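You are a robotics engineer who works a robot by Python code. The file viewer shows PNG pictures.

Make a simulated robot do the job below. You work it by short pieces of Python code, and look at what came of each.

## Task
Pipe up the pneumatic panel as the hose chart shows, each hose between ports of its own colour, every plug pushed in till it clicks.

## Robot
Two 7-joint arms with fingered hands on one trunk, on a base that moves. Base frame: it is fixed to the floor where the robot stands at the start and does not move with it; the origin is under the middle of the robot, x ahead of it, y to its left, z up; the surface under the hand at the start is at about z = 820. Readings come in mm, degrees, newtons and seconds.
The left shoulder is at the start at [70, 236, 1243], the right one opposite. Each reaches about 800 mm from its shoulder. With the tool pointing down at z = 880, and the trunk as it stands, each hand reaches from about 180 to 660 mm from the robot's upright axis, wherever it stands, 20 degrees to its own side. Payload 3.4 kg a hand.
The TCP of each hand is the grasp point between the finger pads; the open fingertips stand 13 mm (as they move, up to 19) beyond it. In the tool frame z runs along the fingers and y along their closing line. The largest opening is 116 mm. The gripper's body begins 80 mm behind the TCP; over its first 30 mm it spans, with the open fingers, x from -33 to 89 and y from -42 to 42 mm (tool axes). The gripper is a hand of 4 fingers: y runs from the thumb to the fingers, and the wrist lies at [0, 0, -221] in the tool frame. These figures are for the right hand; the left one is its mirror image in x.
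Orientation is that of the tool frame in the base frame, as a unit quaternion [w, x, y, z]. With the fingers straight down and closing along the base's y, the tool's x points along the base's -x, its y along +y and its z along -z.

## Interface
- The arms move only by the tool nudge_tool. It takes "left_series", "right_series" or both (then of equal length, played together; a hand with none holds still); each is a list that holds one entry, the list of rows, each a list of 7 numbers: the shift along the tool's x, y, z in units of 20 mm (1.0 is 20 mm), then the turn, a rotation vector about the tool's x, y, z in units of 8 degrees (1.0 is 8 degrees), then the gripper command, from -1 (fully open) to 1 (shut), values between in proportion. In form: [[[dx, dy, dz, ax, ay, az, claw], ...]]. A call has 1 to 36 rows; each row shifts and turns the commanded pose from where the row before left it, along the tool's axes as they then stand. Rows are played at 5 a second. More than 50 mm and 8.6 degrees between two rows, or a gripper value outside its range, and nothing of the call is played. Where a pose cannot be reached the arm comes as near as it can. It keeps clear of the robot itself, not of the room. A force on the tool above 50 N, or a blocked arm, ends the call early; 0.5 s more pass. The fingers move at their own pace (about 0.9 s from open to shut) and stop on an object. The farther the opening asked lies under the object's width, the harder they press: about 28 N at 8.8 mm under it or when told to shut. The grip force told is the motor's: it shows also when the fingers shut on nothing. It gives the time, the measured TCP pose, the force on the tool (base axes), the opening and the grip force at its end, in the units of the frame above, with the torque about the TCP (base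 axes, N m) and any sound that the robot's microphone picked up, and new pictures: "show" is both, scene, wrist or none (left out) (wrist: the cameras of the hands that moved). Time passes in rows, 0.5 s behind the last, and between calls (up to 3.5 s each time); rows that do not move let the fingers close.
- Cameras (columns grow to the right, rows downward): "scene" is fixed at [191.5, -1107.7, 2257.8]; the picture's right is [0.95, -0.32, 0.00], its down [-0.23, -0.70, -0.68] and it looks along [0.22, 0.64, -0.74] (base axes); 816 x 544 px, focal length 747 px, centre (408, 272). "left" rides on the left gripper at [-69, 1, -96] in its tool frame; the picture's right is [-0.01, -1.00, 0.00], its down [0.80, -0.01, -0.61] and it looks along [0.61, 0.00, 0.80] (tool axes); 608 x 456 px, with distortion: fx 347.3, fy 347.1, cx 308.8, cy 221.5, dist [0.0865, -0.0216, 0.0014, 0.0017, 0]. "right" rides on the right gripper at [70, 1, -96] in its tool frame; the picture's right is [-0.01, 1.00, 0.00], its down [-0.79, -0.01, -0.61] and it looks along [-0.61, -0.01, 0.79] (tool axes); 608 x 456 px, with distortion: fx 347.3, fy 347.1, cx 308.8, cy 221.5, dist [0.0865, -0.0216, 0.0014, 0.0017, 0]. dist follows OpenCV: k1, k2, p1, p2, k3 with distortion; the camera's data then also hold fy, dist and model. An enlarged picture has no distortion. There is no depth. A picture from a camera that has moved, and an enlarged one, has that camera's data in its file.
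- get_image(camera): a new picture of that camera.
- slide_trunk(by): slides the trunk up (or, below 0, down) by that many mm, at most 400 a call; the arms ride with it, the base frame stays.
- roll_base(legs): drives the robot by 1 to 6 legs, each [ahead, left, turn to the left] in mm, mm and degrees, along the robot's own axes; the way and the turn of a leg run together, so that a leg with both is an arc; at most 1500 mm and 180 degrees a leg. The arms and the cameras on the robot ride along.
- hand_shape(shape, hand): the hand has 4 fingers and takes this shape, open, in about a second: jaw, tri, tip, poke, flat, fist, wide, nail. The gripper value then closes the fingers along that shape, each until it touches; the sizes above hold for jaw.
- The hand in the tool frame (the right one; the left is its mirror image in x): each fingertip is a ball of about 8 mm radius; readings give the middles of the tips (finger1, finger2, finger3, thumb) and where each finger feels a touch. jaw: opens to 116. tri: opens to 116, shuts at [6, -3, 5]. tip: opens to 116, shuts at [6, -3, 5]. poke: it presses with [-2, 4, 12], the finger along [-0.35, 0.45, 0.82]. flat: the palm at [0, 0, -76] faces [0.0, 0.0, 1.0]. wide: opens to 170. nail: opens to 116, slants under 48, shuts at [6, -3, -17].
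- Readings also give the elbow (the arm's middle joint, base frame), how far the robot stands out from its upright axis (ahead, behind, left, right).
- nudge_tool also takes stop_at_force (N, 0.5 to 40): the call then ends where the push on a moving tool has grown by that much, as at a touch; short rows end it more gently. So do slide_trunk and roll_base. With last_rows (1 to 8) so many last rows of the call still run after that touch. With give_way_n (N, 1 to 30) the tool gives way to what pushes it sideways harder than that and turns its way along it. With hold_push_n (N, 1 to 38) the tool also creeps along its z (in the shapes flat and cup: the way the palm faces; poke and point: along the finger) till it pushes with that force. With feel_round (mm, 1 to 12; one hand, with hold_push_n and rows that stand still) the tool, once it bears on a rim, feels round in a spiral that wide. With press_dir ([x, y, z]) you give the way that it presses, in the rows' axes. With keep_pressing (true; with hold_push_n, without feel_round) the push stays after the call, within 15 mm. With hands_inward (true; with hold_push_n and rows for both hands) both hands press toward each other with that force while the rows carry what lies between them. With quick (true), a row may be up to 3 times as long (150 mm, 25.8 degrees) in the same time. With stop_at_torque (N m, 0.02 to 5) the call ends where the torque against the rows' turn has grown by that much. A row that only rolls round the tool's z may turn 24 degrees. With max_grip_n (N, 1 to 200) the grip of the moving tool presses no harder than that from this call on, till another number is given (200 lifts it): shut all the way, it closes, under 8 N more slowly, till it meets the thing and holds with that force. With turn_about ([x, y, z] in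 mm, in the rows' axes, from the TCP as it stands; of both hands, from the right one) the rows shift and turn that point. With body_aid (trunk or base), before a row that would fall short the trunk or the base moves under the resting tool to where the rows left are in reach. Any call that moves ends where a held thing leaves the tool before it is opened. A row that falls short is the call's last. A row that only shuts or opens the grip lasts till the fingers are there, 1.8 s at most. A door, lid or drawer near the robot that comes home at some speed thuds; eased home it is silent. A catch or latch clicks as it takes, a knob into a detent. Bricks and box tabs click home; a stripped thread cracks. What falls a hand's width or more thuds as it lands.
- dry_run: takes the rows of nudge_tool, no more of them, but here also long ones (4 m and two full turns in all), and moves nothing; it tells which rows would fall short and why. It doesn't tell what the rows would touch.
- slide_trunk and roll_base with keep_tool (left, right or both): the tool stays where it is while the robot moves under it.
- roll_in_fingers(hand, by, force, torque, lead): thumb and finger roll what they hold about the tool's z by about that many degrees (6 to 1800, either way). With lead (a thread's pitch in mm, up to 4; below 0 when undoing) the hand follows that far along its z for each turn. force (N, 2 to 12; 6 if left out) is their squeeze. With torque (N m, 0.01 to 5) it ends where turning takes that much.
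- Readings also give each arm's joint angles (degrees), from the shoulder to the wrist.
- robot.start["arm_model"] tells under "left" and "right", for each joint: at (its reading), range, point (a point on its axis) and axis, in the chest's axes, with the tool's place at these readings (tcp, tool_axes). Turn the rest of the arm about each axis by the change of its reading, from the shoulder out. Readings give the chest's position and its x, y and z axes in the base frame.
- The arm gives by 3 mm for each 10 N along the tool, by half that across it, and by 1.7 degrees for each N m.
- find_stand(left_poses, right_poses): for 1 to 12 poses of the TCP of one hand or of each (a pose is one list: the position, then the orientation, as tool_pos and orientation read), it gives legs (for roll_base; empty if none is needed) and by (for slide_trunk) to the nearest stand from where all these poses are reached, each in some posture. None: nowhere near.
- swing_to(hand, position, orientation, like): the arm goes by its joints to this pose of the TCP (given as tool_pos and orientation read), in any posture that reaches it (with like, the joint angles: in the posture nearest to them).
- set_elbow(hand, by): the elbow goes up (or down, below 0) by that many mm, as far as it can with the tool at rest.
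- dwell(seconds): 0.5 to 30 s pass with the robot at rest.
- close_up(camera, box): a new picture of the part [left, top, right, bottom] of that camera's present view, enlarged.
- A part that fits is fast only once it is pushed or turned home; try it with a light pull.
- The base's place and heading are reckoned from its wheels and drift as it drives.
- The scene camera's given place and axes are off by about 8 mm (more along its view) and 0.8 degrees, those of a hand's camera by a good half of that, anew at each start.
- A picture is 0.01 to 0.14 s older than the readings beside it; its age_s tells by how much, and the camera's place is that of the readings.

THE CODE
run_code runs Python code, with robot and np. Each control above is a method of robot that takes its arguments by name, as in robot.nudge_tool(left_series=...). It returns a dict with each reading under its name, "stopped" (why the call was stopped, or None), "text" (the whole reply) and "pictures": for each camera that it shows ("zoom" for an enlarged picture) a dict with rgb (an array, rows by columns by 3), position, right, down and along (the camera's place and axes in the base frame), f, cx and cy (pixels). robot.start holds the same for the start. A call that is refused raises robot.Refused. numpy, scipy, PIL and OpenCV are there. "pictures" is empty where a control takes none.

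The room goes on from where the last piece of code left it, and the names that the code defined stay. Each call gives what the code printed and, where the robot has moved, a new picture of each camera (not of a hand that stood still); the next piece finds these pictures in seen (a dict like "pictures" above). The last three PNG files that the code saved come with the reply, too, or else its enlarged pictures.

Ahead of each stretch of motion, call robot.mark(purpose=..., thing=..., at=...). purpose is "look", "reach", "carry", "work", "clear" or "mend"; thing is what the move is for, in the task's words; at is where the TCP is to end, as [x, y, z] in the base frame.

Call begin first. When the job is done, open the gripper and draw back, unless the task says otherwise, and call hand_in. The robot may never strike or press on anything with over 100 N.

Request:
begin()

```text
The code runs in /workdir/runs/start0.
t: 0.0
left_tool_pos: [355.2, 316.1, 1127.1]
left_orientation: [-0.001, 0.001, 1.0, -0.001]
left_ft_force: [0.2, -0.1, 0.6]
left_torque: [0.01, -0.01, -0.01]
left_gripper_width: 116.0
left_finger_force: 0.1
left_shape: jaw
left_fingertips: [[-18.8, 66.2, 5.0], [18.7, 65.9, 4.7], [18.4, -66.3, 5.6], [-19.7, -66.5, 5.4]]
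left_joint angles: [54.5, 76.5, -29.8, 126.6, -80.9, 115.0, -42.0]
left_elbow: [148.8, 500.4, 1217.7]
right_tool_pos: [485.2, -46.5, 1140.4]
right_orientation: [-0.002, 0.0, 1.0, -0.001]
right_ft_force: [0.2, -0.1, 0.6]
right_torque: [-0.01, -0.01, -0.06]
right_gripper_width: 115.9
right_finger_force: 0.0
right_shape: jaw
right_fingertips: [[18.7, 65.8, 5.4], [-19.4, 66.0, 4.8], [-19.0, -65.5, 5.4], [18.9, -66.3, 4.7]]
right_joint angles: [85.8, 15.7, -62.8, 83.7, 82.4, -115.3, -24.7]
right_elbow: [340.3, -285.3, 1237.6]
trunk travel left (down, up): [-750.0, 190.0]
robot x, y, heading: [-3.1, -0.8, 0.1]
stands out: [532.0, 263.0, 572.0, 357.0]
chest position: [3.8, 2.1, 1243.4]
chest axes: [[1.0, 0.0, -0.0026], [0.0, 1.0, -0.0011], [0.0026, 0.0011, 1.0]]
at 0 s; pictures: scene, right, left
```

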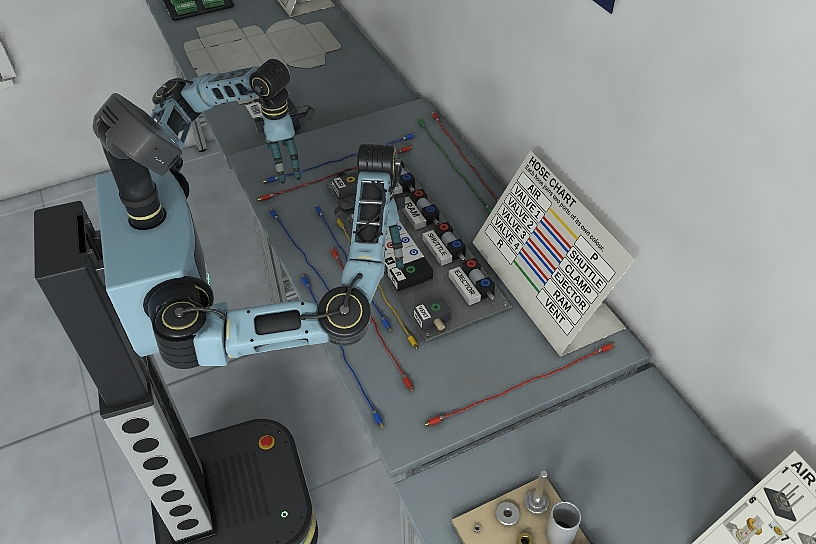

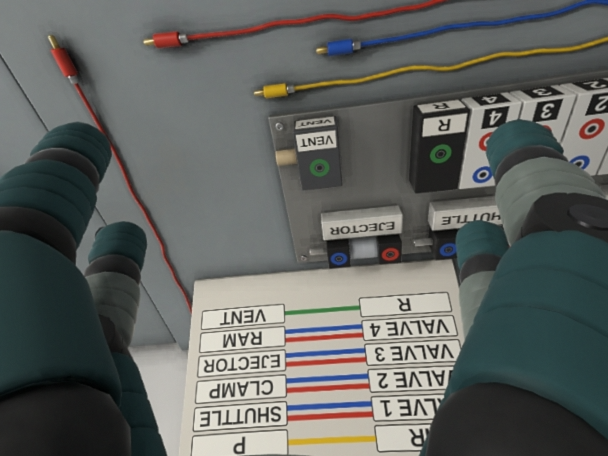

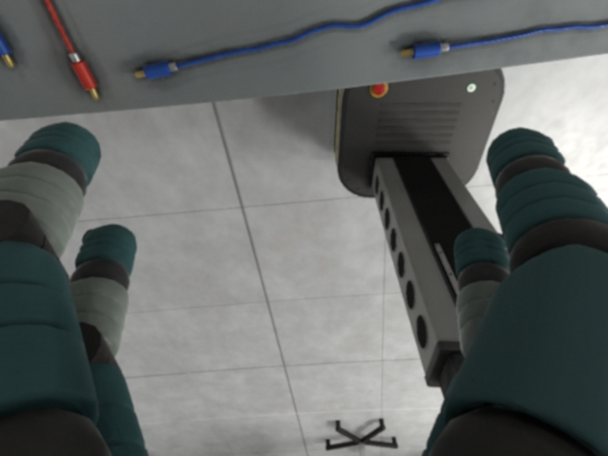

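```python
import numpy as np, cv2, json
from PIL import Image
print(robot.start.keys())
print(json.dumps(robot.start['arm_model']))
for k,v in robot.start['pictures'].items():
    print(k,{a:b for a,b in v.items() if a!='rgb'})
r=robot.close_up(camera='scene',box=[470,140,650,360])
Image.fromarray(r['pictures']['zoom']['rgb']).save('a.png')
print({a:b for a,b in r['pictures']['zoom'].items() if a!='rgb'}, r['pictures']['zoom']['rgb'].shape)
r=robot.close_up(camera='scene',box=[300,140,540,350])
Image.fromarray(r['pictures']['zoom']['rgb']).save('b.png')
r=robot.close_up(camera='scene',box=[220,80,670,480])
Image.fromarray(r['pictures']['zoom']['rgb']).save('c.png')
```

```text
dict_keys(['stopped', 'text', 't', 'left_tool_pos', 'left_orientation', 'left_ft_force', 'left_torque', 'left_gripper_width', 'left_finger_force', 'left_shape', 'left_fingertips', 'left_joint angles', 'left_elbow', 'right_tool_pos', 'right_orientation', 'right_ft_force', 'right_torque', 'right_gripper_width', 'right_finger_force', 'right_shape', 'right_fingertips', 'right_joint angles', 'right_elbow', 'trunk travel left (down, up)', 'robot x, y, heading', 'stands out', 'chest position', 'chest axes', 'pictures', 'arm_model'])
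{"left": {"at": [54.51, 76.45, -29.77, 126.64, -80.85, 115.0, -42.01], "range": [[-66.0, 170.0], [-23.0, 147.0], [-147.0, 147.0], [2.0, 144.0], [-164.0, 164.0], [-115.0, 115.0], [-172.0, 172.0]], "point": [[66.8, 167.8, 0.5], [66.8, 234.7, 0.5], [82.4, 314.5, -10.5], [144.7, 497.3, -23.9], [223.2, 452.2, 21.5], [348.0, 313.1, 109.1], [348.2, 313.2, 54.1]], "axis": [[0.0, -1.0, -0.0011], [0.5785, -0.0009, 0.8157], [-0.1911, -0.9723, 0.1344], [0.4012, -0.2023, -0.8934], [-0.6048, 0.674, -0.4242], [0.743, 0.6693, 0.0041], [-0.0042, -0.0014, 1.0]], "slides": [false, false, false, false, false, false, false], "tcp": [348.9, 313.4, -112.4], "tool_axes": [[-1.0, 0.0001, -0.0042], [0.0, 1.0, 0.0014], [0.0042, 0.0014, -1.0]]}, "right": {"at": [85.77, 15.72, -62.8, 83.73, 82.38, -115.28, -24.7], "range": [[-66.0, 170.0], [-23.0, 147.0], [-147.0, 147.0], [2.0, 144.0], [-164.0, 164.0], [-115.0, 115.0], [-172.0, 172.0]], "point": [[66.8, -170.6, 0.1], [66.8, -237.5, 0.0], [145.5, -259.7, -5.7], [337.2, -287.0, -6.2], [400.2, -217.7, 32.2], [477.8, -48.3, 120.8], [478.1, -48.2, 65.8]], "axis": [[0.0, -1.0, -0.0011], [-0.0712, 0.0011, -0.9975], [0.9602, -0.2708, -0.0689], [-0.0602, -0.4411, 0.8955], [0.3761, 0.821, 0.4296], [0.9085, -0.418, 0.0033], [0.0042, 0.0011, -1.0]], "slides": [false, false, false, false, false, false, false], "tcp": [478.8, -48.0, -100.6], "tool_axes": [[-1.0, 0.0, -0.0042], [0.0, 1.0, 0.0011], [0.0042, 0.0011, -1.0]]}}
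scene {'position': array([  191.5, -1107.7,  2257.8]), 'right': array([ 0.9482, -0.3176,  0.    ]), 'down': array([-0.2336, -0.6973, -0.6777]), 'along': array([ 0.2152,  0.6426, -0.7354]), 'f': 747.3, 'cx': 408.0, 'cy': 272.0, 'age_s': 0.066}
right {'position': array([ 416. ,  -44.8, 1237.1]), 'right': array([ 0.0086,  1.    , -0.0023]), 'down': array([ 0.7958, -0.0053,  0.6056]), 'along': array([ 0.6055, -0.007 , -0.7958]), 'f': 347.3, 'cx': 308.8, 'cy': 221.5, 'fy': 347.1, 'dist': array([ 0.0865, -0.0216,  0.0014,  0.0017,  0.    ]), 'model': 'radial', 'age_s': 0.088}
left {'position': array([ 424.9,  315.5, 1224.1]), 'right': array([ 0.0106, -1.    ,  0.0013]), 'down': array([-0.7949, -0.0076,  0.6068]), 'along': array([-0.6067, -0.0075, -0.7949]), 'f': 347.3, 'cx': 308.8, 'cy': 221.5, 'fy': 347.1, 'dist': array([ 0.0865, -0.0216,  0.0014,  0.0017,  0.    ]), 'model': 'radial', 'age_s': 0.075}
{'position': array([  191.5, -1107.7,  2257.8]), 'right': array([ 0.9482, -0.3176,  0.    ]), 'down': array([-0.2336, -0.6973, -0.6777]), 'along': array([ 0.2152,  0.6426, -0.7354]), 'f': 1847.9, 'cx': 32.1, 'cy': 326.4, 'age_s': 0.066} (544, 816, 3)
at 0 s; pictures: a.png, b.png, c.png
```

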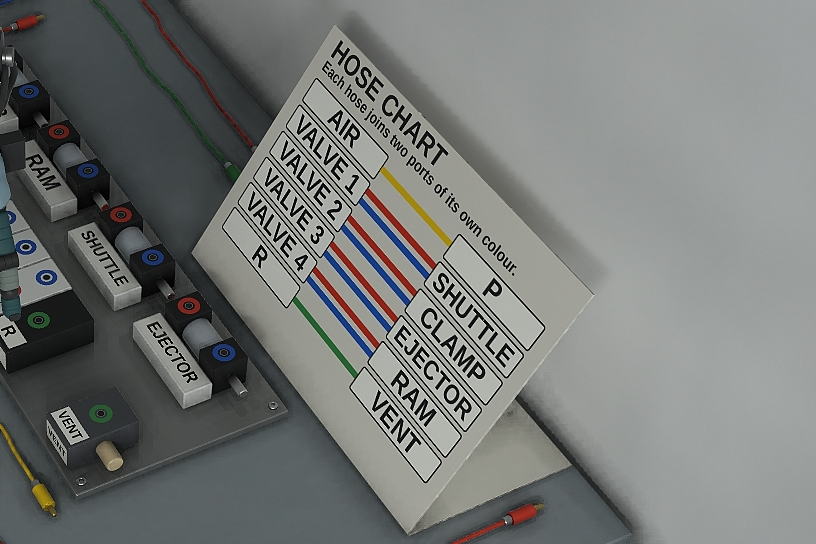

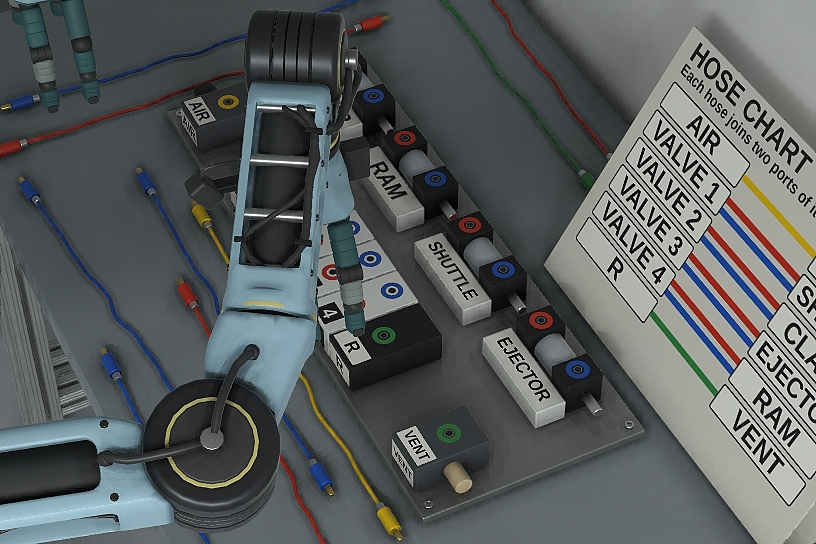

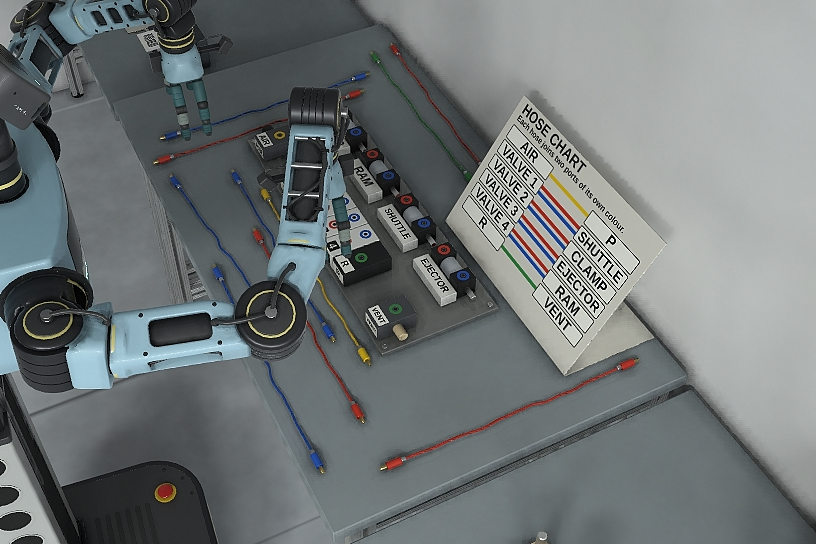

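```python
def zoom(cam,box,name=None):
    r=robot.close_up(camera=cam,box=[int(b) for b in box])
    p=r['pictures']['zoom']
    if name: Image.fromarray(p['rgb']).save(name)
    return p
z1=zoom('right',[230,20,390,140],'a.png')
z2=zoom('right',[260,90,608,280],'b.png')
z3=zoom('left',[0,10,200,130],'c.png')
print({a:b for a,b in z1.items() if a!='rgb'}, z1['rgb'].shape)
```

```text
{'position': array([ 416. ,  -44.8, 1237.1]), 'right': array([ 0.0086,  1.    , -0.0023]), 'down': array([ 0.7958, -0.0053,  0.6056]), 'along': array([ 0.6055, -0.007 , -0.7958]), 'f': 1330.8, 'cx': 299.9, 'cy': 759.6, 'age_s': 0.088} (454, 608, 3)
at 0 s; pictures: a.png, b.png, c.png
```

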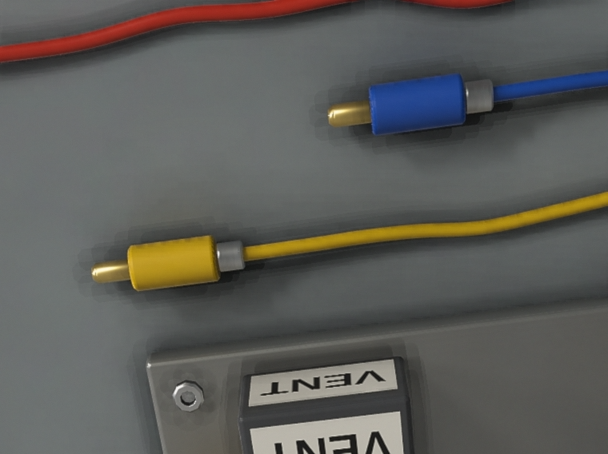

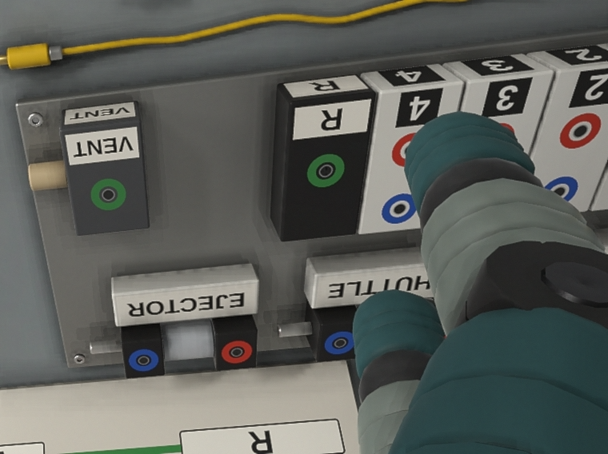

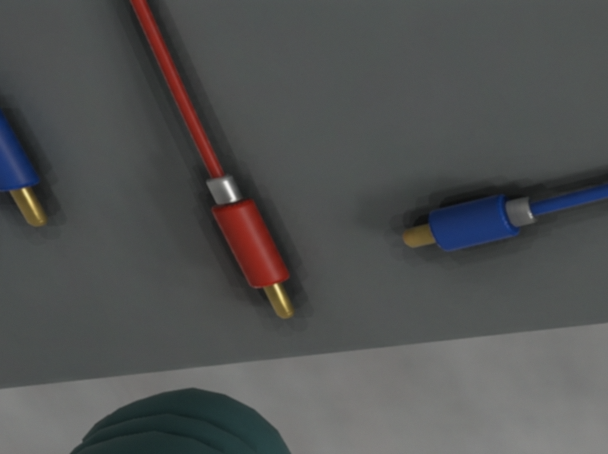

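```python
from scipy.spatial.transform import Rotation as Rot
def ray(p,u,v):
    if 'dist' in p:
        K=np.array([[p['f'],0,p['cx']],[0,p['fy'],p['cy']],[0,0,1]])
        x,y=cv2.undistortPoints(np.array([[[u,v]]],float),K,np.array(p['dist']))[0,0]
    else:
        x,y=(u-p['cx'])/p['f'],(v-p['cy'])/p['f']
    d=x*p['right']+y*p['down']+p['along']
    return np.array(p['position'],float),d/np.linalg.norm(d)
def onz(p,u,v,z):
    o,d=ray(p,u,v); return o+d*(z-o[2])/d[2]
def proj(p,X):
    X=np.asarray(X,float)-p['position']
    c=np.array([X@p['right'],X@p['down'],X@p['along']])
    x,y=c[0]/c[2],c[1]/c[2]
    if 'dist' in p:
        k1,k2,p1,p2,k3=p['dist']; r2=x*x+y*y; s=1+k1*r2+k2*r2*r2+k3*r2**3
        x,y=x*s+2*p1*x*y+p2*(r2+2*x*x), y*s+p1*(r2+2*y*y)+2*p2*x*y
        return np.array([p['f']*x+p['cx'],p['fy']*y+p['cy']])
    return np.array([p['f']*x+p['cx'],p['f']*y+p['cy']])
def tri(rays):
    A=np.zeros((3,3));b=np.zeros(3)
    for o,d in rays:
        M=np.eye(3)-np.outer(d,d);A+=M;b+=M@o
    X=np.linalg.solve(A,b)
    return X,[float(np.linalg.norm(np.cross(X-o,d))) for o,d in rays]
np.set_printoptions(precision=1,suppress=True,linewidth=150)
S0=robot.start['pictures']
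sA=zoom('scene',[240,100,440,233],'a.png')
sB=zoom('scene',[250,195,450,328],'b.png')
sC=zoom('scene',[320,300,520,440],'c.png')
```

```text
at 0 s; pictures: a.png, b.png, c.png
```

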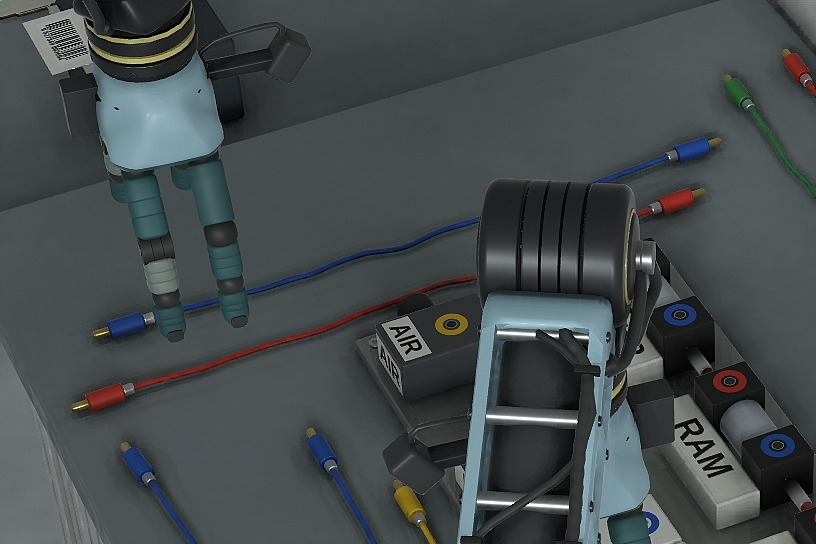

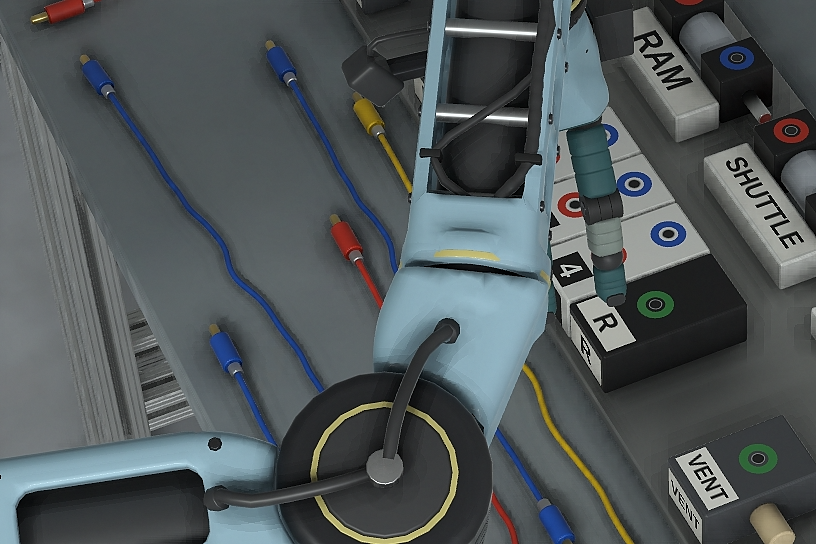

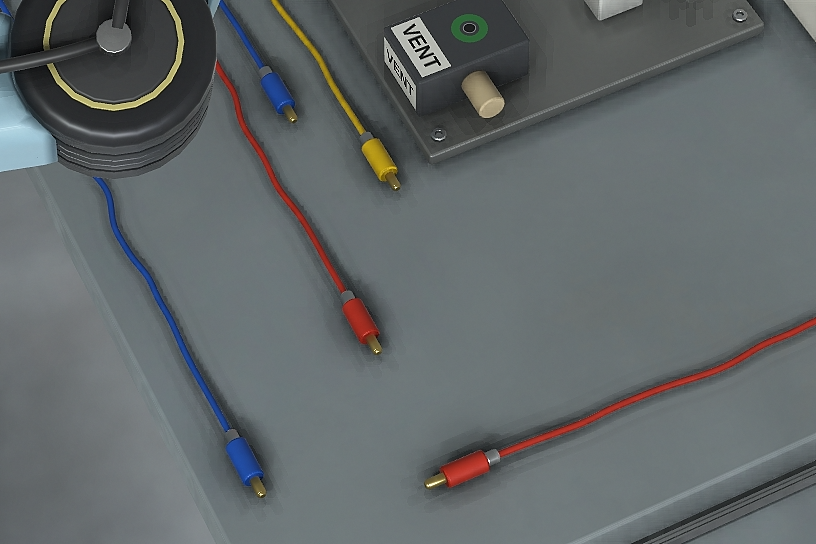

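```python
sD=zoom('scene',[400,100,520,240],'a.png')
sE=zoom('scene',[380,170,530,350],'b.png')
def show(n,p,tip,back,z=828):
    a=onz(p,*tip,z);b=onz(p,*back,z);print(n,a,b,np.linalg.norm(a-b).round(1),np.degrees(np.arctan2(*(a-b)[[1,0]])).round(0))
show('B1a',sA,(93,335),(154,318));show('B1b',sA,(721,141),(668,157))
show('R1a',sA,(72,408),(134,388));show('R1b',sA,(705,191),(652,208))
show('Ga',sA,(726,73),(751,108));show('R2a',sA,(785,49),(810,83))
show('B2a',sA,(123,442),(152,482));show('B3a',sA,(309,428),(333,468))
show('R3a',sB,(333,214),(357,260));show('B4a',sB,(212,324),(237,375));show('Ya',sB,(356,94),(379,136))
show('B3b',sC,(295,123),(264,68));show('Yb',sC,(398,190),(364,133));show('R3b',sC,(380,354),(346,292));show('B4b',sC,(263,497),(231,430));show('R4a',sC,(425,485),(499,455))
s=S0['scene']
for n,uv in dict(tableNL=(228,156),tableFL=(424,98),tableNR=(391,478),tableFR=(650,362),chartBL=(472,243),chartBR=(560,356),chartBackR=(625,327),plateNR=(421,340),plateFR=(513,307)).items(): print(n,onz(s,*uv,820))
print('yellow tip stereo',tri([ray(sC,398,190),ray(z1,92,272)]))
print('blue tip stereo',tri([ray(sC,295,123),ray(z1,329,116)]))
print('vent',tri([ray(sC,469,28),ray(z2,108,194)]))
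print('R',tri([ray(sB,655,304),ray(z2,325,171)]))
print('4b',tri([ray(sB,667,233),ray(z2,399,209)]))
print('R1a',tri([ray(sA,72,408),ray(z3,288,317)]))
print('B2a',tri([ray(sA,123,442),ray(z3,403,239)]))
```

```text
B1a [320.8 616.5 828. ] [366.1 621.1 828. ] 45.6 -174.0
B1b [822.  688.9 828. ] [777.2 682.9 828. ] 45.3 8.0
R1a [291.8 543.8 828. ] [337.2 550.7 828. ] 45.9 -171.0
R1b [790.5 634.4 828. ] [746.2 627.6 828. ] 44.8 9.0
Ga [854.3 770.6 828. ] [857.8 721.3 828. ] 49.5 94.0
R2a [909.2 786.  828. ] [912.5 737.2 828. ] 48.9 94.0
B2a [318.7 497.7 828. ] [329.4 451.6 828. ] 47.4 103.0
B3a [444.1 470.8 828. ] [450.1 425.9 828. ] 45.3 98.0
R3a [444.2 292.3 828. ] [448.4 246.7 828. ] 45.7 95.0
B4a [346.5 221.5 828. ] [351.6 174.1 828. ] 47.6 96.0
Ya [488.1 398.8 828. ] [492.2 354.  828. ] 45.1 95.0
B3b [508.2 -31.6 828. ] [502.9  16.8 828. ] 48.6 -84.0
Yb [ 552.2 -101.1  828. ] [546.5 -52.7 828. ] 48.7 -83.0
R3b [ 503.5 -210.2  828. ] [ 498.4 -162.4  828. ] 48.0 -84.0
B4b [ 410.6 -279.5  828. ] [ 406.1 -231.9  828. ] 47.8 -85.0
R4a [ 499.4 -301.1  828. ] [ 545.7 -296.   828. ] 46.6 -174.0
tableNL [244.1 779.9 820. ]
tableFL [913.1 879.1 820. ]
tableNR [ 393.  -394.3  820. ]
tableFR [1061.1 -305.6  820. ]
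chartBL [810.9 195.  820. ]
chartBR [ 867.9 -222.6  820. ]
chartBackR [1058.2 -194.   820. ]
plateNR [571.1 -73.  820. ]
plateFR [824.  -48.2 820. ]
yellow tip stereo (array([ 544.7, -108.3,  836.3]), [5.2862658122288995, 5.286265812229162])
blue tip stereo (array([501.8, -38.5, 836.4]), [4.433208343963321, 4.433208343963471])
vent (array([617.5, -33.7, 875.5]), [5.196845689292588, 5.196845689292556])
R (array([600.5, 102.1, 876.9]), [4.344194474381935, 4.344194474381965])
4b (array([627.8, 157.1, 876.5]), [4.283537026631797, 4.283537026631841])
R1a (array([291. , 545.9, 827.4]), [1.3533908070344651, 1.353390807034566])
B2a (array([317.9, 497.7, 828.8]), [0.9282275889661321, 0.9282275889663181])
at 0 s; pictures: a.png, b.png
```

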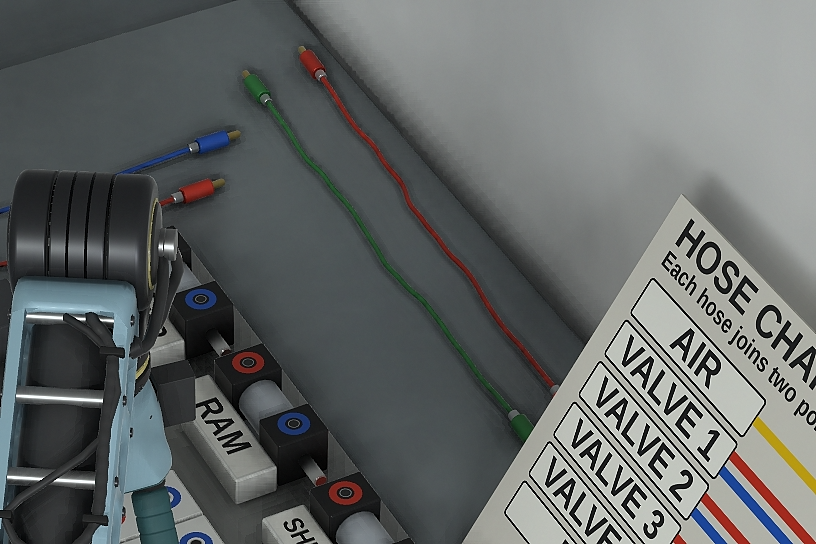

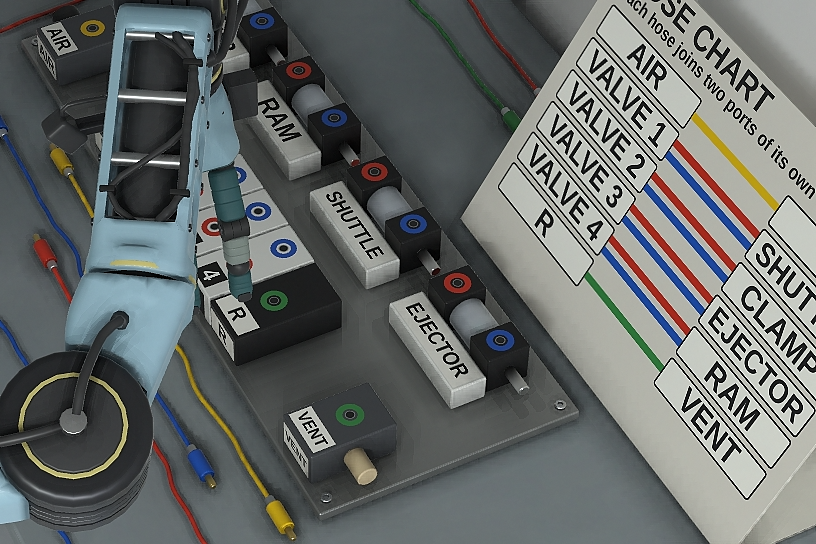

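```python
sF=zoom('scene',[130,130,430,544],'a.png')
sG=zoom('scene',[200,150,340,330],'b.png')
lA=zoom('left',[300,40,560,300],'c.png')
```

```text
at 0 s; pictures: a.png, b.png, c.png
```

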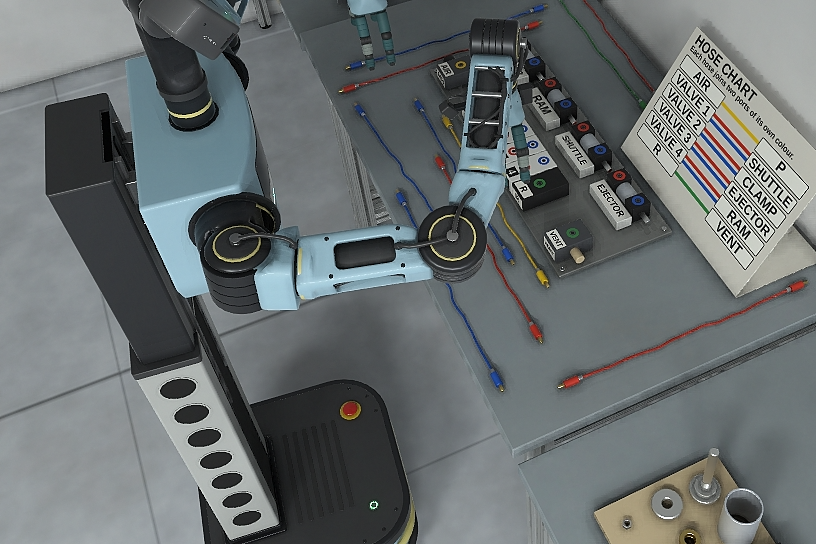

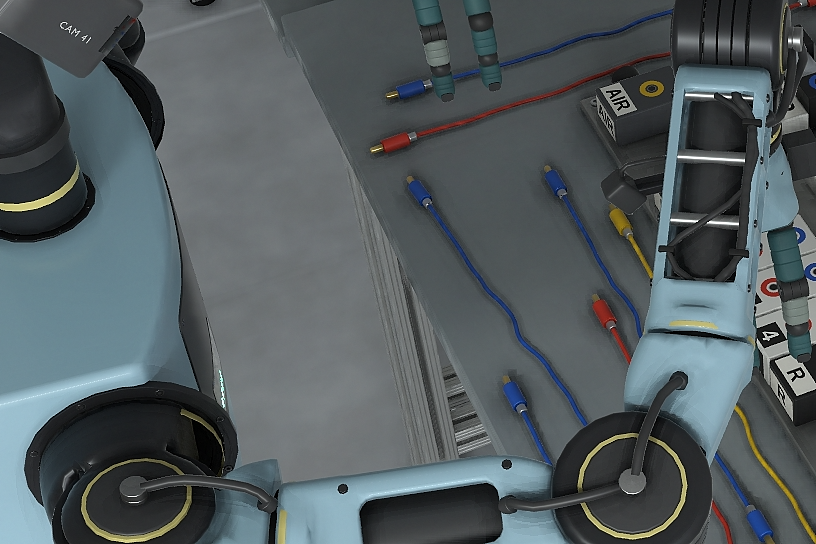

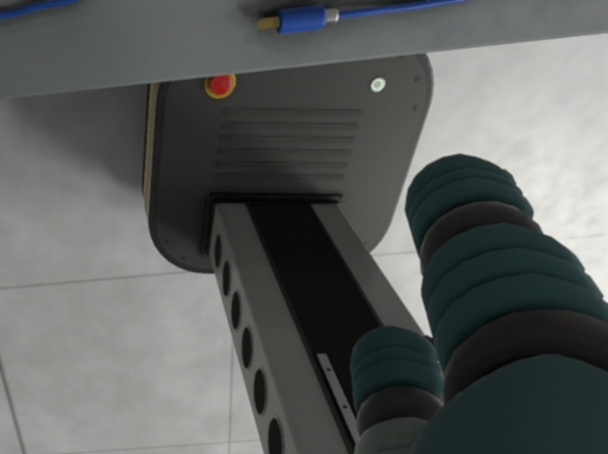

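```python
print('estop',tri([ray(sF,350,408),ray(lA,220,85)]))
print('led',tri([ray(sF,374,505),ray(lA,378,85)]))
print('col front right foot',tri([ray(sF,279,527),ray(lA,338,204)]))
def ony(p,u,v,y):
    o,d=ray(p,u,v); return o+d*(y-o[1])/d[1]
for y in (-100,-130,-160):
    print(y,ony(sF,140,207,y),ony(sF,180,296,y))
print('base',onz(sF,355,380,290),onz(sF,412,510,290),onz(sF,385,400,290))
PHI=np.radians(7.3)
U=np.array([np.cos(PHI),np.sin(PHI),0]);V=np.array([-np.sin(PHI),np.cos(PHI),0]);Z=np.array([0,0,1.])
def T2B(u,v,z): return u*U+v*V+z*Z
def B2T(X): return np.array([X@U,X@V,X[2]])
for n,p,uv in [('VENT',sE,(349,414)),('R',sE,(274,300)),('4b',sE,(283,248)),('3b',sE,(258,211)),('2b',sB,(604,135)),('3r',sE,(212,227)),('EJb',sE,(499,340)),('EJr',sE,(457,283)),('SHb',sE,(413,224)),('SHr',sE,(374,171)),('RAMb',sE,(334,118)),('RAMr',sE,(298,70)),('CLb',sE,(261,21)),('AIR',sE,(93,27))]:
    print(n,B2T(onz(p,*uv,868)))
print('EJb',tri([ray(sE,499,340),ray(z2,144,360)]),'EJr',tri([ray(sE,457,283),ray(z2,236,352)]))
for n,p,uv in [('Gb',sD,(512,412)),('R2b',sD,(553,387))]: print(n,B2T(onz(p,*uv,828)))
for uv in [(290,0),(585,345)]: print(B2T(onz(sD,*uv,820)))
print(B2T(onz(s,472,243,820)),B2T(onz(s,560,356,820)),B2T(onz(s,625,327,820)))
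```

```text
estop (array([144.9, 122.1, 262.1]), [8.654352771687844, 8.654352771687787])
led (array([ 146.7, -121.8,  256.6]), [9.554059404674412, 9.554059404674428])
col front right foot (array([ -51.8, -107.7,  263.1]), [9.731527252367933, 9.73152725236796])
-100 [ -37.9 -100.  1259.1] [ -37.7 -100.  1056.3]
-130 [ -31.  -130.  1288.8] [ -30.9 -130.  1092. ]
-160 [ -24.2 -160.  1318.6] [ -24.  -160.  1127.8]
base [178.7 169.3 290. ] [ 229.4 -177.6  290. ] [232.8  96.  290. ]
VENT [ 616.6 -102.9  868. ]
R [617.1  35.5 868. ]
4b [650.7  86.8 868. ]
3b [650.8 136.7 868. ]
2b [652.8 185.7 868. ]
3r [606.5 136.3 868. ]
EJb [764.7 -86.  868. ]
EJr [764.9 -14.3 868. ]
SHb [764.8  63.8 868. ]
SHr [765.2 137.1 868. ]
RAMb [764.7 214.3 868. ]
RAMr [764.4 287.3 868. ]
CLb [763.9 365.3 868. ]
AIR [617.2 426.6 868. ]
EJb (array([759.6,  -3.2, 880.1]), [5.4237694811798765, 5.4237694811796064]) EJr (array([751.5,  67.3, 879.8]), [5.21334171103202, 5.213341711031963])
Gb [934.4 194.5 828. ]
R2b [975.1 205.1 828. ]
[1029.1  737.5  820. ]
[1025.9  242.7  820. ]
[829.1  90.4 820. ] [ 832.6 -331.   820. ] [1024.9 -326.8  820. ]
at 0 s; pictures: none, as the robot has not moved
```

```python
robot.mark(purpose='reach',thing='hose plug',at=[485,-46,1140])
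r=robot.hand_shape(shape='tip',hand='right')
print(r['text'])
ST=r
zz=zoom('scene',[340,170,440,290],'a.png')
```

```text
t: 0.9
left_tool_pos: [354.9, 315.9, 1129.1]
left_orientation: [-0.001, 0.001, 1.0, -0.001]
left_ft_force: [-0.3, -0.5, -0.7]
left_torque: [0.02, 0.01, 0.0]
left_gripper_width: 116.0
left_finger_force: 0.1
left_shape: jaw
left_fingertips: [[-18.8, 66.2, 5.0], [18.7, 65.9, 4.7], [18.4, -66.3, 5.6], [-19.7, -66.5, 5.4]]
left_joint angles: [54.5, 76.5, -29.7, 126.5, -80.8, 115.0, -42.1]
left_elbow: [150.0, 498.1, 1221.4]
right_tool_pos: [485.1, -46.2, 1140.5]
right_orientation: [-0.002, 0.0, 1.0, -0.001]
right_ft_force: [0.2, -0.7, 0.1]
right_torque: [-0.01, 0.0, 0.03]
right_gripper_width: 115.9
right_finger_force: 0.1
right_shape: tip
right_fingertips: [[18.7, 65.8, 5.4], [-19.4, 66.0, 4.8], [-19.0, -65.5, 5.4], [18.9, -66.3, 4.7]]
right_joint angles: [85.8, 15.6, -62.8, 83.6, 82.4, -115.4, -24.7]
right_elbow: [339.2, -281.4, 1237.6]
trunk travel left (down, up): [-750.0, 190.0]
robot x, y, heading: [-3.1, -0.8, 0.1]
stands out: [532.0, 263.0, 572.0, 357.0]
chest position: [3.8, 2.2, 1243.4]
chest axes: [[1.0, 0.0, -0.0026], [0.0, 1.0, -0.0012], [0.0026, 0.0012, 1.0]]
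at 1 s; pictures: scene, a.png
```

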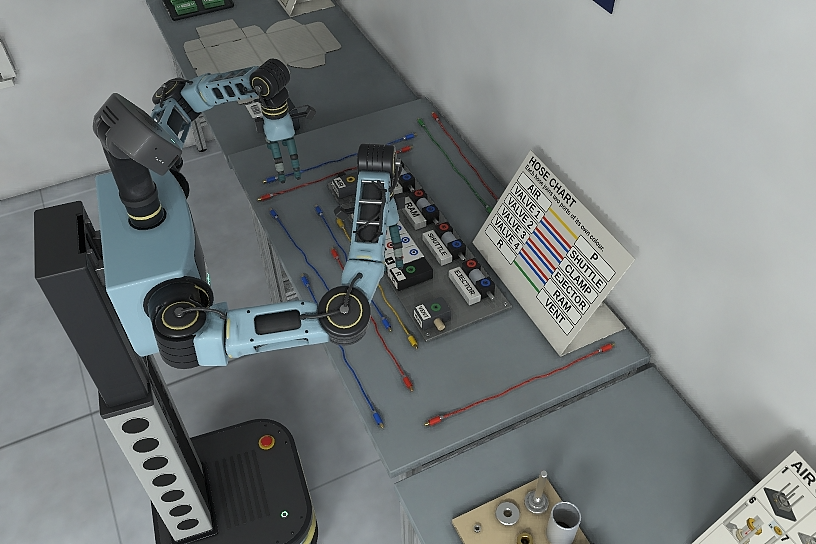

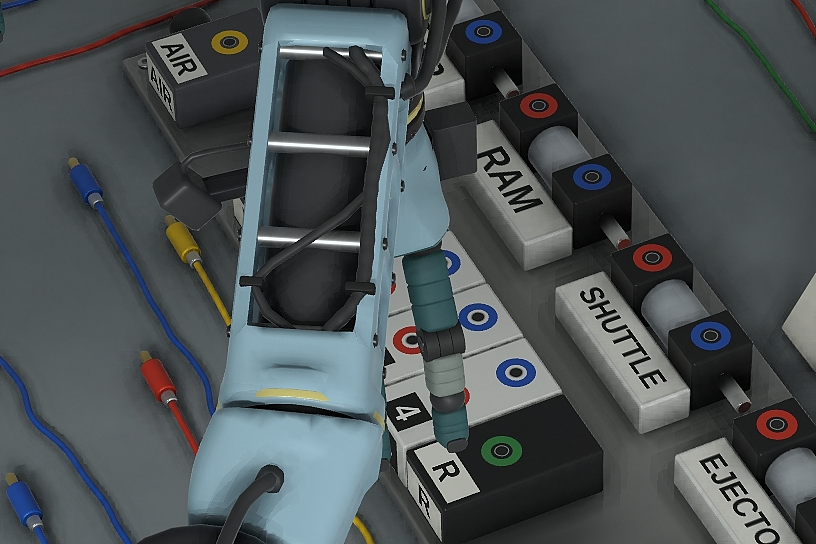

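```python
from scipy.optimize import least_squares
from scipy.spatial.transform import Slerp
AM=robot.start['arm_model']
def q2R(q): return Rot.from_quat([q[1],q[2],q[3],q[0]]).as_matrix()
def R2q(R):
    q=Rot.from_matrix(R).as_quat(); return [float(q[3]),float(q[0]),float(q[1]),float(q[2])]
def rv(v): return Rot.from_rotvec(v).as_matrix()
def unit(v): v=np.asarray(v,float); return v/np.linalg.norm(v)
def fk(h,q):
    m=AM[h];R=np.eye(3);t=np.zeros(3);pts=[];axs=[]
    for i in range(7):
        p=np.array(m['point'][i]);a=unit(m['axis'][i])
        pts.append(R@p+t);axs.append(R@a)
        Ri=rv(a*np.radians(q[i]-m['at'][i]))
        t=R@(p-Ri@p)+t;R=R@Ri
    return R@np.array(m['tcp'])+t,R@np.array(m['tool_axes']).T,np.array(pts),np.array(axs)
def pose(h,st=None):
    st=st or ST
    return np.array(st[h+'_tool_pos'],float),q2R(st[h+'_orientation'])
def chest(st=None):
    st=st or ST
    return np.array(st['chest position'],float),np.array(st['chest axes'],float).T
for h in('left','right'):
    c,C=chest();p,R,pts,_=fk(h,ST[h+'_joint angles'])
    print(h,c+C@p,pose(h)[0],c+C@pts[3],ST[h+'_elbow'],np.linalg.norm(pts[3]-pts[1]),np.linalg.norm(pts[5]-pts[3]))
# draw hand points into scene zoom
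def draw(p,pts,name,col=(255,0,255)):
    im=p['rgb'].copy()
    for X in pts:
        u,v=proj(p,X); cv2.circle(im,(int(round(u)),int(round(v))),2,col,-1)
    Image.fromarray(im).save(name)
za=zoom('scene',[235,85,335,190])
pl,Rl=pose('left')
pts=[pl+Rl@np.array(a) for a in ST['left_fingertips']]+[pl+Rl@np.array([x,-20,z]) for x in(40,50,60,70) for z in(-110,-130,-150,-170)]+[pl+Rl@np.array([-69,1,-96])]
draw(za,pts,'a.png')
pr,Rr=pose('right')
pts=[pr+Rr@np.array(a) for a in ST['right_fingertips']]+[pr+Rr@np.array([-x,-20,z]) for x in(40,50,60,70) for z in(-110,-130,-150,-170)]+[pr+Rr@np.array([70,1,-96])]
draw(zz,pts,'b.png')
print(robot.dry_run(right_series=[[[0,0,5,0,0,0,0],[0,0,5,0,5,0,0]]]))
```

```text
left [ 352.7  316.  1130.1] [ 354.9  315.9 1129.1] [ 148.2  499.5 1218.7] [150.0, 498.1, 1221.4] 274.9955168714411 304.8762581313756
right [ 482.1  -45.7 1141.7] [ 485.1  -46.2 1140.5] [ 341.1 -284.2 1236.8] [339.2, -281.4, 1237.6] 274.96336119563284 304.75407998681106
{'stopped': None, 'text': 'right hand would fall short: row 2 (row 2: the arm is stretched; short by 15.0 mm and 6.0 degrees; no clear posture reaches the last pose from here; it does with the base 100.0 mm ahead and 0.0 to the left; it does with the tool turned by [16.0, -21.0, -14.0] degrees about the base axes; with body_aid the robot looks for a place from which the rows are in reach)\nright fingertips at the last pose, as now bent (base frame): [[466.0, 19.0, 949.0], [495.0, 19.0, 925.0], [495.0, -113.0, 925.0], [466.0, -113.0, 949.0]]', 'right hand would fall short': 'row 2 (row 2: the arm is stretched; short by 15.0 mm and 6.0 degrees; no clear posture reaches the last pose from here; it does with the base 100.0 mm ahead and 0.0 to the left; it does with the tool turned by [16.0, -21.0, -14.0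] degrees about the base axes; with body_aid the robot looks for a place from which the rows are in reach)', 'right fingertips at the last pose, as now bent (base frame)': [[466.0, 19.0, 949.0], [495.0, 19.0, 925.0], [495.0, -113.0, 925.0], [466.0, -113.0, 949.0]], 'pictures': {}}
at 1 s; pictures: scene, a.png, b.png
```

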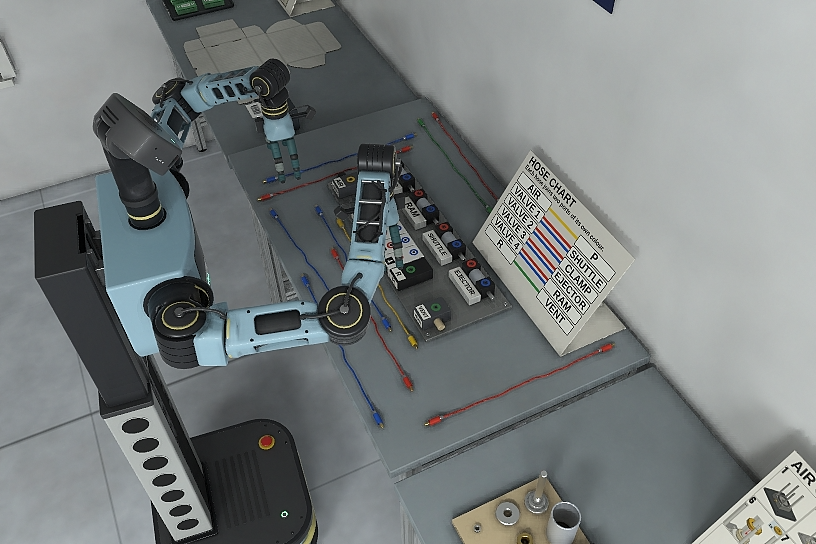

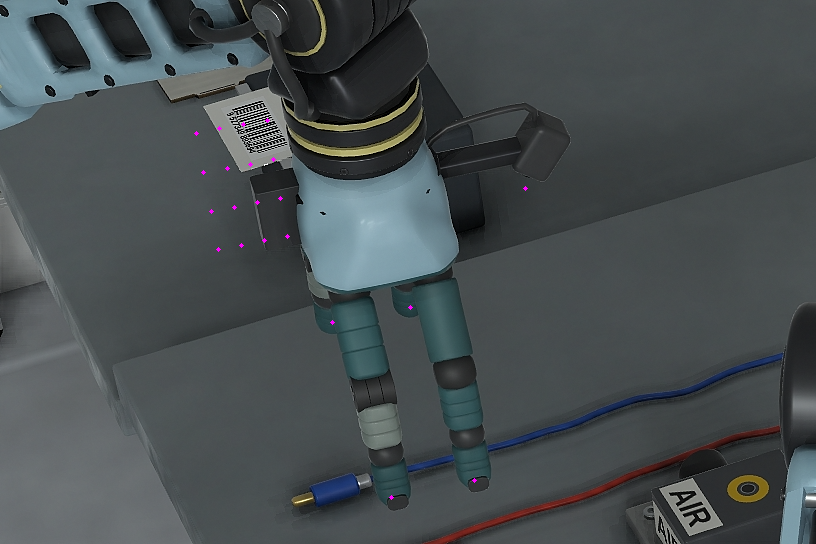

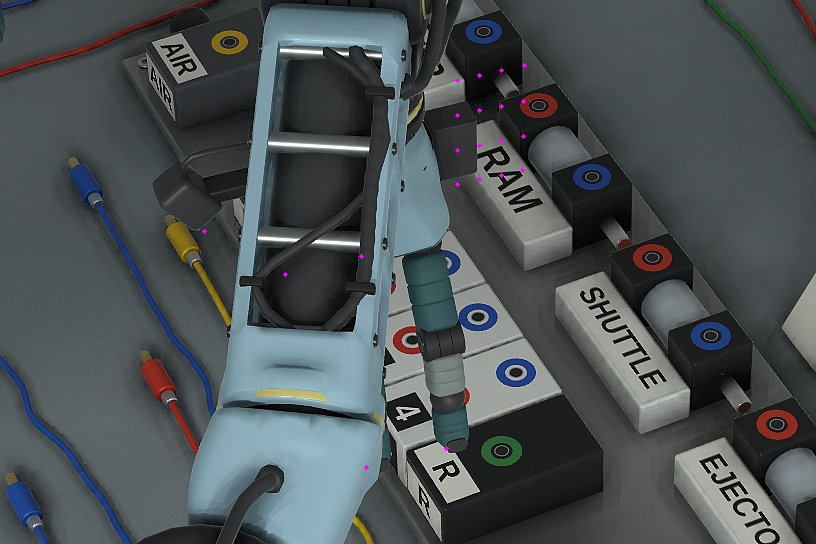

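```python
TH=np.radians(58)
SG={'right':1,'left':-1}
PIN={h:np.array([6.*SG[h],-3,5]) for h in SG}
def frame(h,z,s_):
    z=unit(z);x=unit(s_-z*(s_@z))*SG[h];return np.array([x,np.cross(z,x),z]).T
def pickR(h,p,th=None):
    th=th or TH;p=unit([p[0],p[1],0]);return frame(h,np.sin(th)*p-np.cos(th)*Z,np.cos(th)*p+np.sin(th)*Z)
def insR(h,a,th=None):
    th=th or TH;a=unit([a[0],a[1],0]);return frame(h,-np.sin(th)*Z-np.cos(th)*a,-np.cos(th)*Z+np.sin(th)*a)
def az(deg): return np.cos(np.radians(deg))*U+np.sin(np.radians(deg))*V
RNG={h:np.array(AM[h]['range']) for h in SG}
def ik(h,P,R,c,C,q0,wq=0.002):
    Pc=C.T@(P-c);Rc=C.T@R
    def f(q):
        p,Rq,_,_=fk(h,q)
        return np.r_[p-Pc,Rot.from_matrix(Rq@Rc.T).as_rotvec()*200,wq*(q-q0)]
    r=least_squares(f,np.clip(q0,RNG[h][:,0]+.01,RNG[h][:,1]-.01),bounds=(RNG[h][:,0],RNG[h][:,1]),max_nfev=60)
    return r.x,np.linalg.norm(r.fun[:6])
# analytic swivel scan
def chain(h):
    m=AM[h];return [np.array(p) for p in m['point']],[unit(a) for a in m['axis']]
def sp1(a,p,q):
    p=p-a*(a@p);q=q-a*(a@q);return np.arctan2(a@np.cross(p,q),p@q)
def sp2(a1,a2,p,q):
    d=a1@a2;al=(d*(a2@p)-a1@q)/(d*d-1);be=(d*(a1@q)-a2@p)/(d*d-1);cr=np.cross(a1,a2)
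    g=(p@p-al*al-be*be-2*al*be*d)/(cr@cr)
    if g<0:return []
    return [(sp1(a1,z_,q),sp1(a2,p,z_)) for z_ in (al*a1+be*a2+sg*np.sqrt(g)*cr for sg in(1,-1))]
def wrap(a): return (a+180)%360-180
def scan(h,P,R,c,C,n=72):
    p,a=chain(h);m=AM[h];at=np.array(m['at']);R0=np.array(m['tool_axes']).T
    S=p[1];E=p[3];W=p[5];Pc=C.T@(P-c);Rc=C.T@R
    Wt=Pc+Rc@R0.T@(W-np.array(m['tcp']));D=np.linalg.norm(Wt-S)
    l1=np.linalg.norm(E-S);l2=np.linalg.norm(W-E)
    cs=(D*D-l1*l1-l2*l2)/(2*l1*l2)
    if abs(cs)>1:return [],D
    d4=np.arccos(cs)-np.arccos(unit(E-S)@unit(W-E));R4=rv(a[3]*d4);W1=E+R4@(W-E)
    w=unit(Wt-S);ax=np.cross(unit(W1-S),w);Ra=rv(unit(ax)*np.arctan2(np.linalg.norm(ax),unit(W1-S)@w))
    out=[]
    for ps in np.arange(n)*2*np.pi/n:
        Rs=rv(w*ps)@Ra
        for t1,t2 in sp2(a[0],a[1],a[2],Rs@a[2]):
            Rr=(rv(a[0]*t1)@rv(a[1]*t2)).T@Rs;t3=sp1(a[2],a[3],Rr@a[3])
            q3=wrap(at[:3]+np.degrees([t1,t2,t3]))
            if np.any(q3<RNG[h][:3,0]) or np.any(q3>RNG[h][:3,1]):continue
            Rw=(Rs@R4).T@Rc@R0.T
            for t5,t6 in sp2(a[4],a[5],a[6],Rw@a[6]):
                Rr=(rv(a[4]*t5)@rv(a[5]*t6)).T@Rw;t7=sp1(a[6],a[5],Rr@a[5])
                q=wrap(at+np.degrees([t1,t2,t3,d4,t5,t6,t7]))
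                mg=np.min(np.minimum(q-RNG[h][:,0],RNG[h][:,1]-q))
                if mg>0: out.append((mg,q,c+C@(S+Rs@(E-S))))
    return out,D
def stand(u,v,hd=0,z=1243):
    C=rv(Z*(PHI+np.radians(hd)));return T2B(u,v,z)+C@np.array([6,2,0]),C
def best(h,P,R,c,C):
    o,D=scan(h,P,R,c,C,48)
    sg=-SG[h]
    o=[x for x in o if (C.T@(x[2]-c))[1]*sg>150 and x[2][2]>930]
    if not o:return 'none D=%d'%D
    b=max(o,key=lambda x:x[0]);return 'm%d n%d D=%d q=%s el=%s'%(b[0],len(o),D,b[1].round(0),B2T(b[2]).round(0))
c,C=stand(200,140)
for nm,uv,a_ in [('Ya',(535,306),90),('Yb',(535,-143),-90),('B2a',(385,426),95),('B4b',(372,-302),-90),('R4a',(484,-362),180),('R1a',(385,503),180),('R1b',(838,528),0)]:
    for h in SG: print(nm,h,best(h,T2B(*uv,828),pickR(h,az(a_)),c,C))
```

```text
Ya right m42 n42 D=450 q=[ 39.  19. -87.  90.  75. -23.  51.] el=[ 442. -158. 1035.]
Ya left m10 n10 D=473 q=[  76.   -4. -134.   82.   84. -104.  -85.] el=[ 531.  336. 1158.]
Yb right m12 n15 D=420 q=[-12. -10. -17.  98. 110. 102.   8.] el=[244. -39. 975.]
Yb left m17 n24 D=517 q=[ 41.  -6. -89.  65.  74. -22.  53.] el=[ 449.  322. 1040.]
B2a right m21 n26 D=465 q=[ 26.  -1. -92.  85.  35. -27.  80.] el=[391. -61. 997.]
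B2a left m10 n12 D=352 q=[ -39.   -6.  -23.  117.  -73. -104. -160.] el=[ 122.  337. 1017.]
B4b right m16 n31 D=314 q=[-49.  21.  -5. 126. 135.  95.  22.] el=[  97. -189. 1053.]
B4b left none D=582
R4a right m19 n42 D=564 q=[  65.   12.  122.   38. -139.  -95. -132.] el=[ 505. -175. 1119.]
R4a left none D=890
R1a right none D=732
R1a left m20 n18 D=441 q=[  63.   64. -113.   92.  103.  -95.  -64.] el=[ 395.  611. 1168.]
R1b right none D=787
R1b left m59 n59 D=504 q=[ 15.  36. -21.  71.  30. -20. 102.] el=[ 358.  531. 1032.]
at 1 s; pictures: none, as the robot has not moved
```

```python
PORT=dict(AIR=(617,427),P=(617,287),R=(617,36),VENT=(617,-103),CLr=(765,438),CLb=(765,365),RAMr=(765,287),RAMb=(765,214),SHr=(765,137),SHb=(765,64),EJr=(765,-14),EJb=(765,-86))
for i in range(4):
    PORT['V%dr'%(i+1)]=(606,237-50*i);PORT['V%db'%(i+1)]=(651,237-50*i)
for su,sv in((200,140),(260,100)):
    c,C=stand(su,sv);print(su,sv)
    for nm,h,a_ in [('AIR','right',180),('AIR','left',180),('AIR','left',90),('P','left',180),('P','right',180),('V3r','right',180),('V3r','left',180),('EJb','left',90),('EJb','left',150),('EJb','right',180),('EJb','right',-90),('EJr','right',180),('SHb','left',90),('SHb','left',135),('RAMb','left',90),('CLr','left',90)]:
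        print(nm,h,a_,best(h,T2B(*PORT[nm],885),insR(h,az(a_)),c,C))
```

```text
200 140
AIR right 180 none D=594
AIR left 180 m11 n35 D=288 q=[-14.  65. -17. 132.  26. -63. -38.] el=[ 270.  622. 1119.]
AIR left 90 m45 n41 D=419 q=[ 18.  69. -35.  99. -81.  70.  12.] el=[ 331.  625. 1142.]
P left 180 m14 n29 D=297 q=[ 39.  52. -76. 130.  18. -81. -12.] el=[ 399.  574. 1099.]
P right 180 m12 n9 D=476 q=[ 52. -11. -89.  81.  20. -92.  -0.] el=[ 482.  -17. 1082.]
V3r right 180 m29 n38 D=359 q=[  81.   15. -115.  115.   38.  -81.   24.] el=[ 538. -141. 1188.]
V3r left 180 m30 n38 D=364 q=[  78.   14. -113.  114.   37.  -82.   22.] el=[ 536.  420. 1177.]
EJb left 90 none D=624
EJb left 150 none D=587
EJb right 180 m42 n32 D=411 q=[ 44.  49. -64. 101.  36. -64. -37.] el=[ 421. -286. 1111.]
EJb right -90 m50 n55 D=531 q=[ 73.  42. -94.  58. -58.  64.   3.] el=[ 484. -259. 1177.]
EJr right 180 m45 n32 D=419 q=[ 51.  40. -73.  99.  32. -69. -28.] el=[ 457. -249. 1108.]
SHb left 90 m25 n37 D=556 q=[ 70.   3. -88.  44. -78.  57.  32.] el=[ 531.  361. 1150.]
SHb left 135 m33 n39 D=499 q=[ 67.  11. -90.  73.  57. -50. -66.] el=[ 526.  401. 1138.]
RAMb left 90 m51 n39 D=522 q=[ 70.  28. -89.  63. -71.  58.  24.] el=[ 513.  480. 1159.]
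CLr left 90 m45 n63 D=550 q=[ 75.  44. -99.  48. -50.  70.  -9.] el=[ 481.  546. 1183.]
260 100
AIR right 180 none D=610
AIR left 180 m4 n36 D=255 q=[-54.  60.  17. 139.  26. -55. -46.] el=[ 245.  579. 1146.]
AIR left 90 m37 n42 D=391 q=[-20.  64.   6. 107. -86.  77.   7.] el=[ 319.  584. 1125.]
P left 180 m2 n21 D=243 q=[ 27.  65. -73. 142.  11. -78. -10.] el=[ 405.  573. 1122.]
P right 180 none D=485
V3r right 180 m25 n36 D=357 q=[  80.    3. -117.  116.   41.  -87.   34.] el=[ 601. -123. 1185.]
V3r left 180 m15 n43 D=305 q=[ 51.  28. -97. 128.  16. -98.   9.] el=[ 530.  439. 1081.]
EJb left 90 m13 n16 D=555 q=[  68.  -10.  -90.   44.   94.  -52. -133.] el=[ 579.  261. 1146.]
EJb left 150 m12 n12 D=520 q=[ 64. -11. -92.  64.  40. -61. -35.] el=[ 570.  257. 1129.]
EJb right 180 m29 n29 D=361 q=[ 47.  52. -73. 114.  30. -69. -23.] el=[ 477. -334. 1119.]
EJb right -90 m57 n39 D=469 q=[ 67.  52. -89.  83. -70.  58.  19.] el=[ 508. -335. 1171.]
EJr right 180 m33 n31 D=377 q=[ 54.  40. -82. 110.  28. -75. -15.] el=[ 521. -288. 1112.]
SHb left 90 m44 n41 D=489 q=[ 67.  22. -88.  76. -87.  53.  47.] el=[ 577.  411. 1142.]
SHb left 135 m47 n38 D=432 q=[ 63.  24. -89.  95.  47. -55. -56.] el=[ 565.  424. 1125.]
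RAMb left 90 m57 n38 D=464 q=[ 64.  44. -83.  85. -80.  57.  31.] el=[ 528.  507. 1151.]
CLr left 90 m46 n49 D=513 q=[ 68.  60. -90.  67. -58.  68.  -6.] el=[ 482.  560. 1185.]
at 1 s; pictures: none, as the robot has not moved
```

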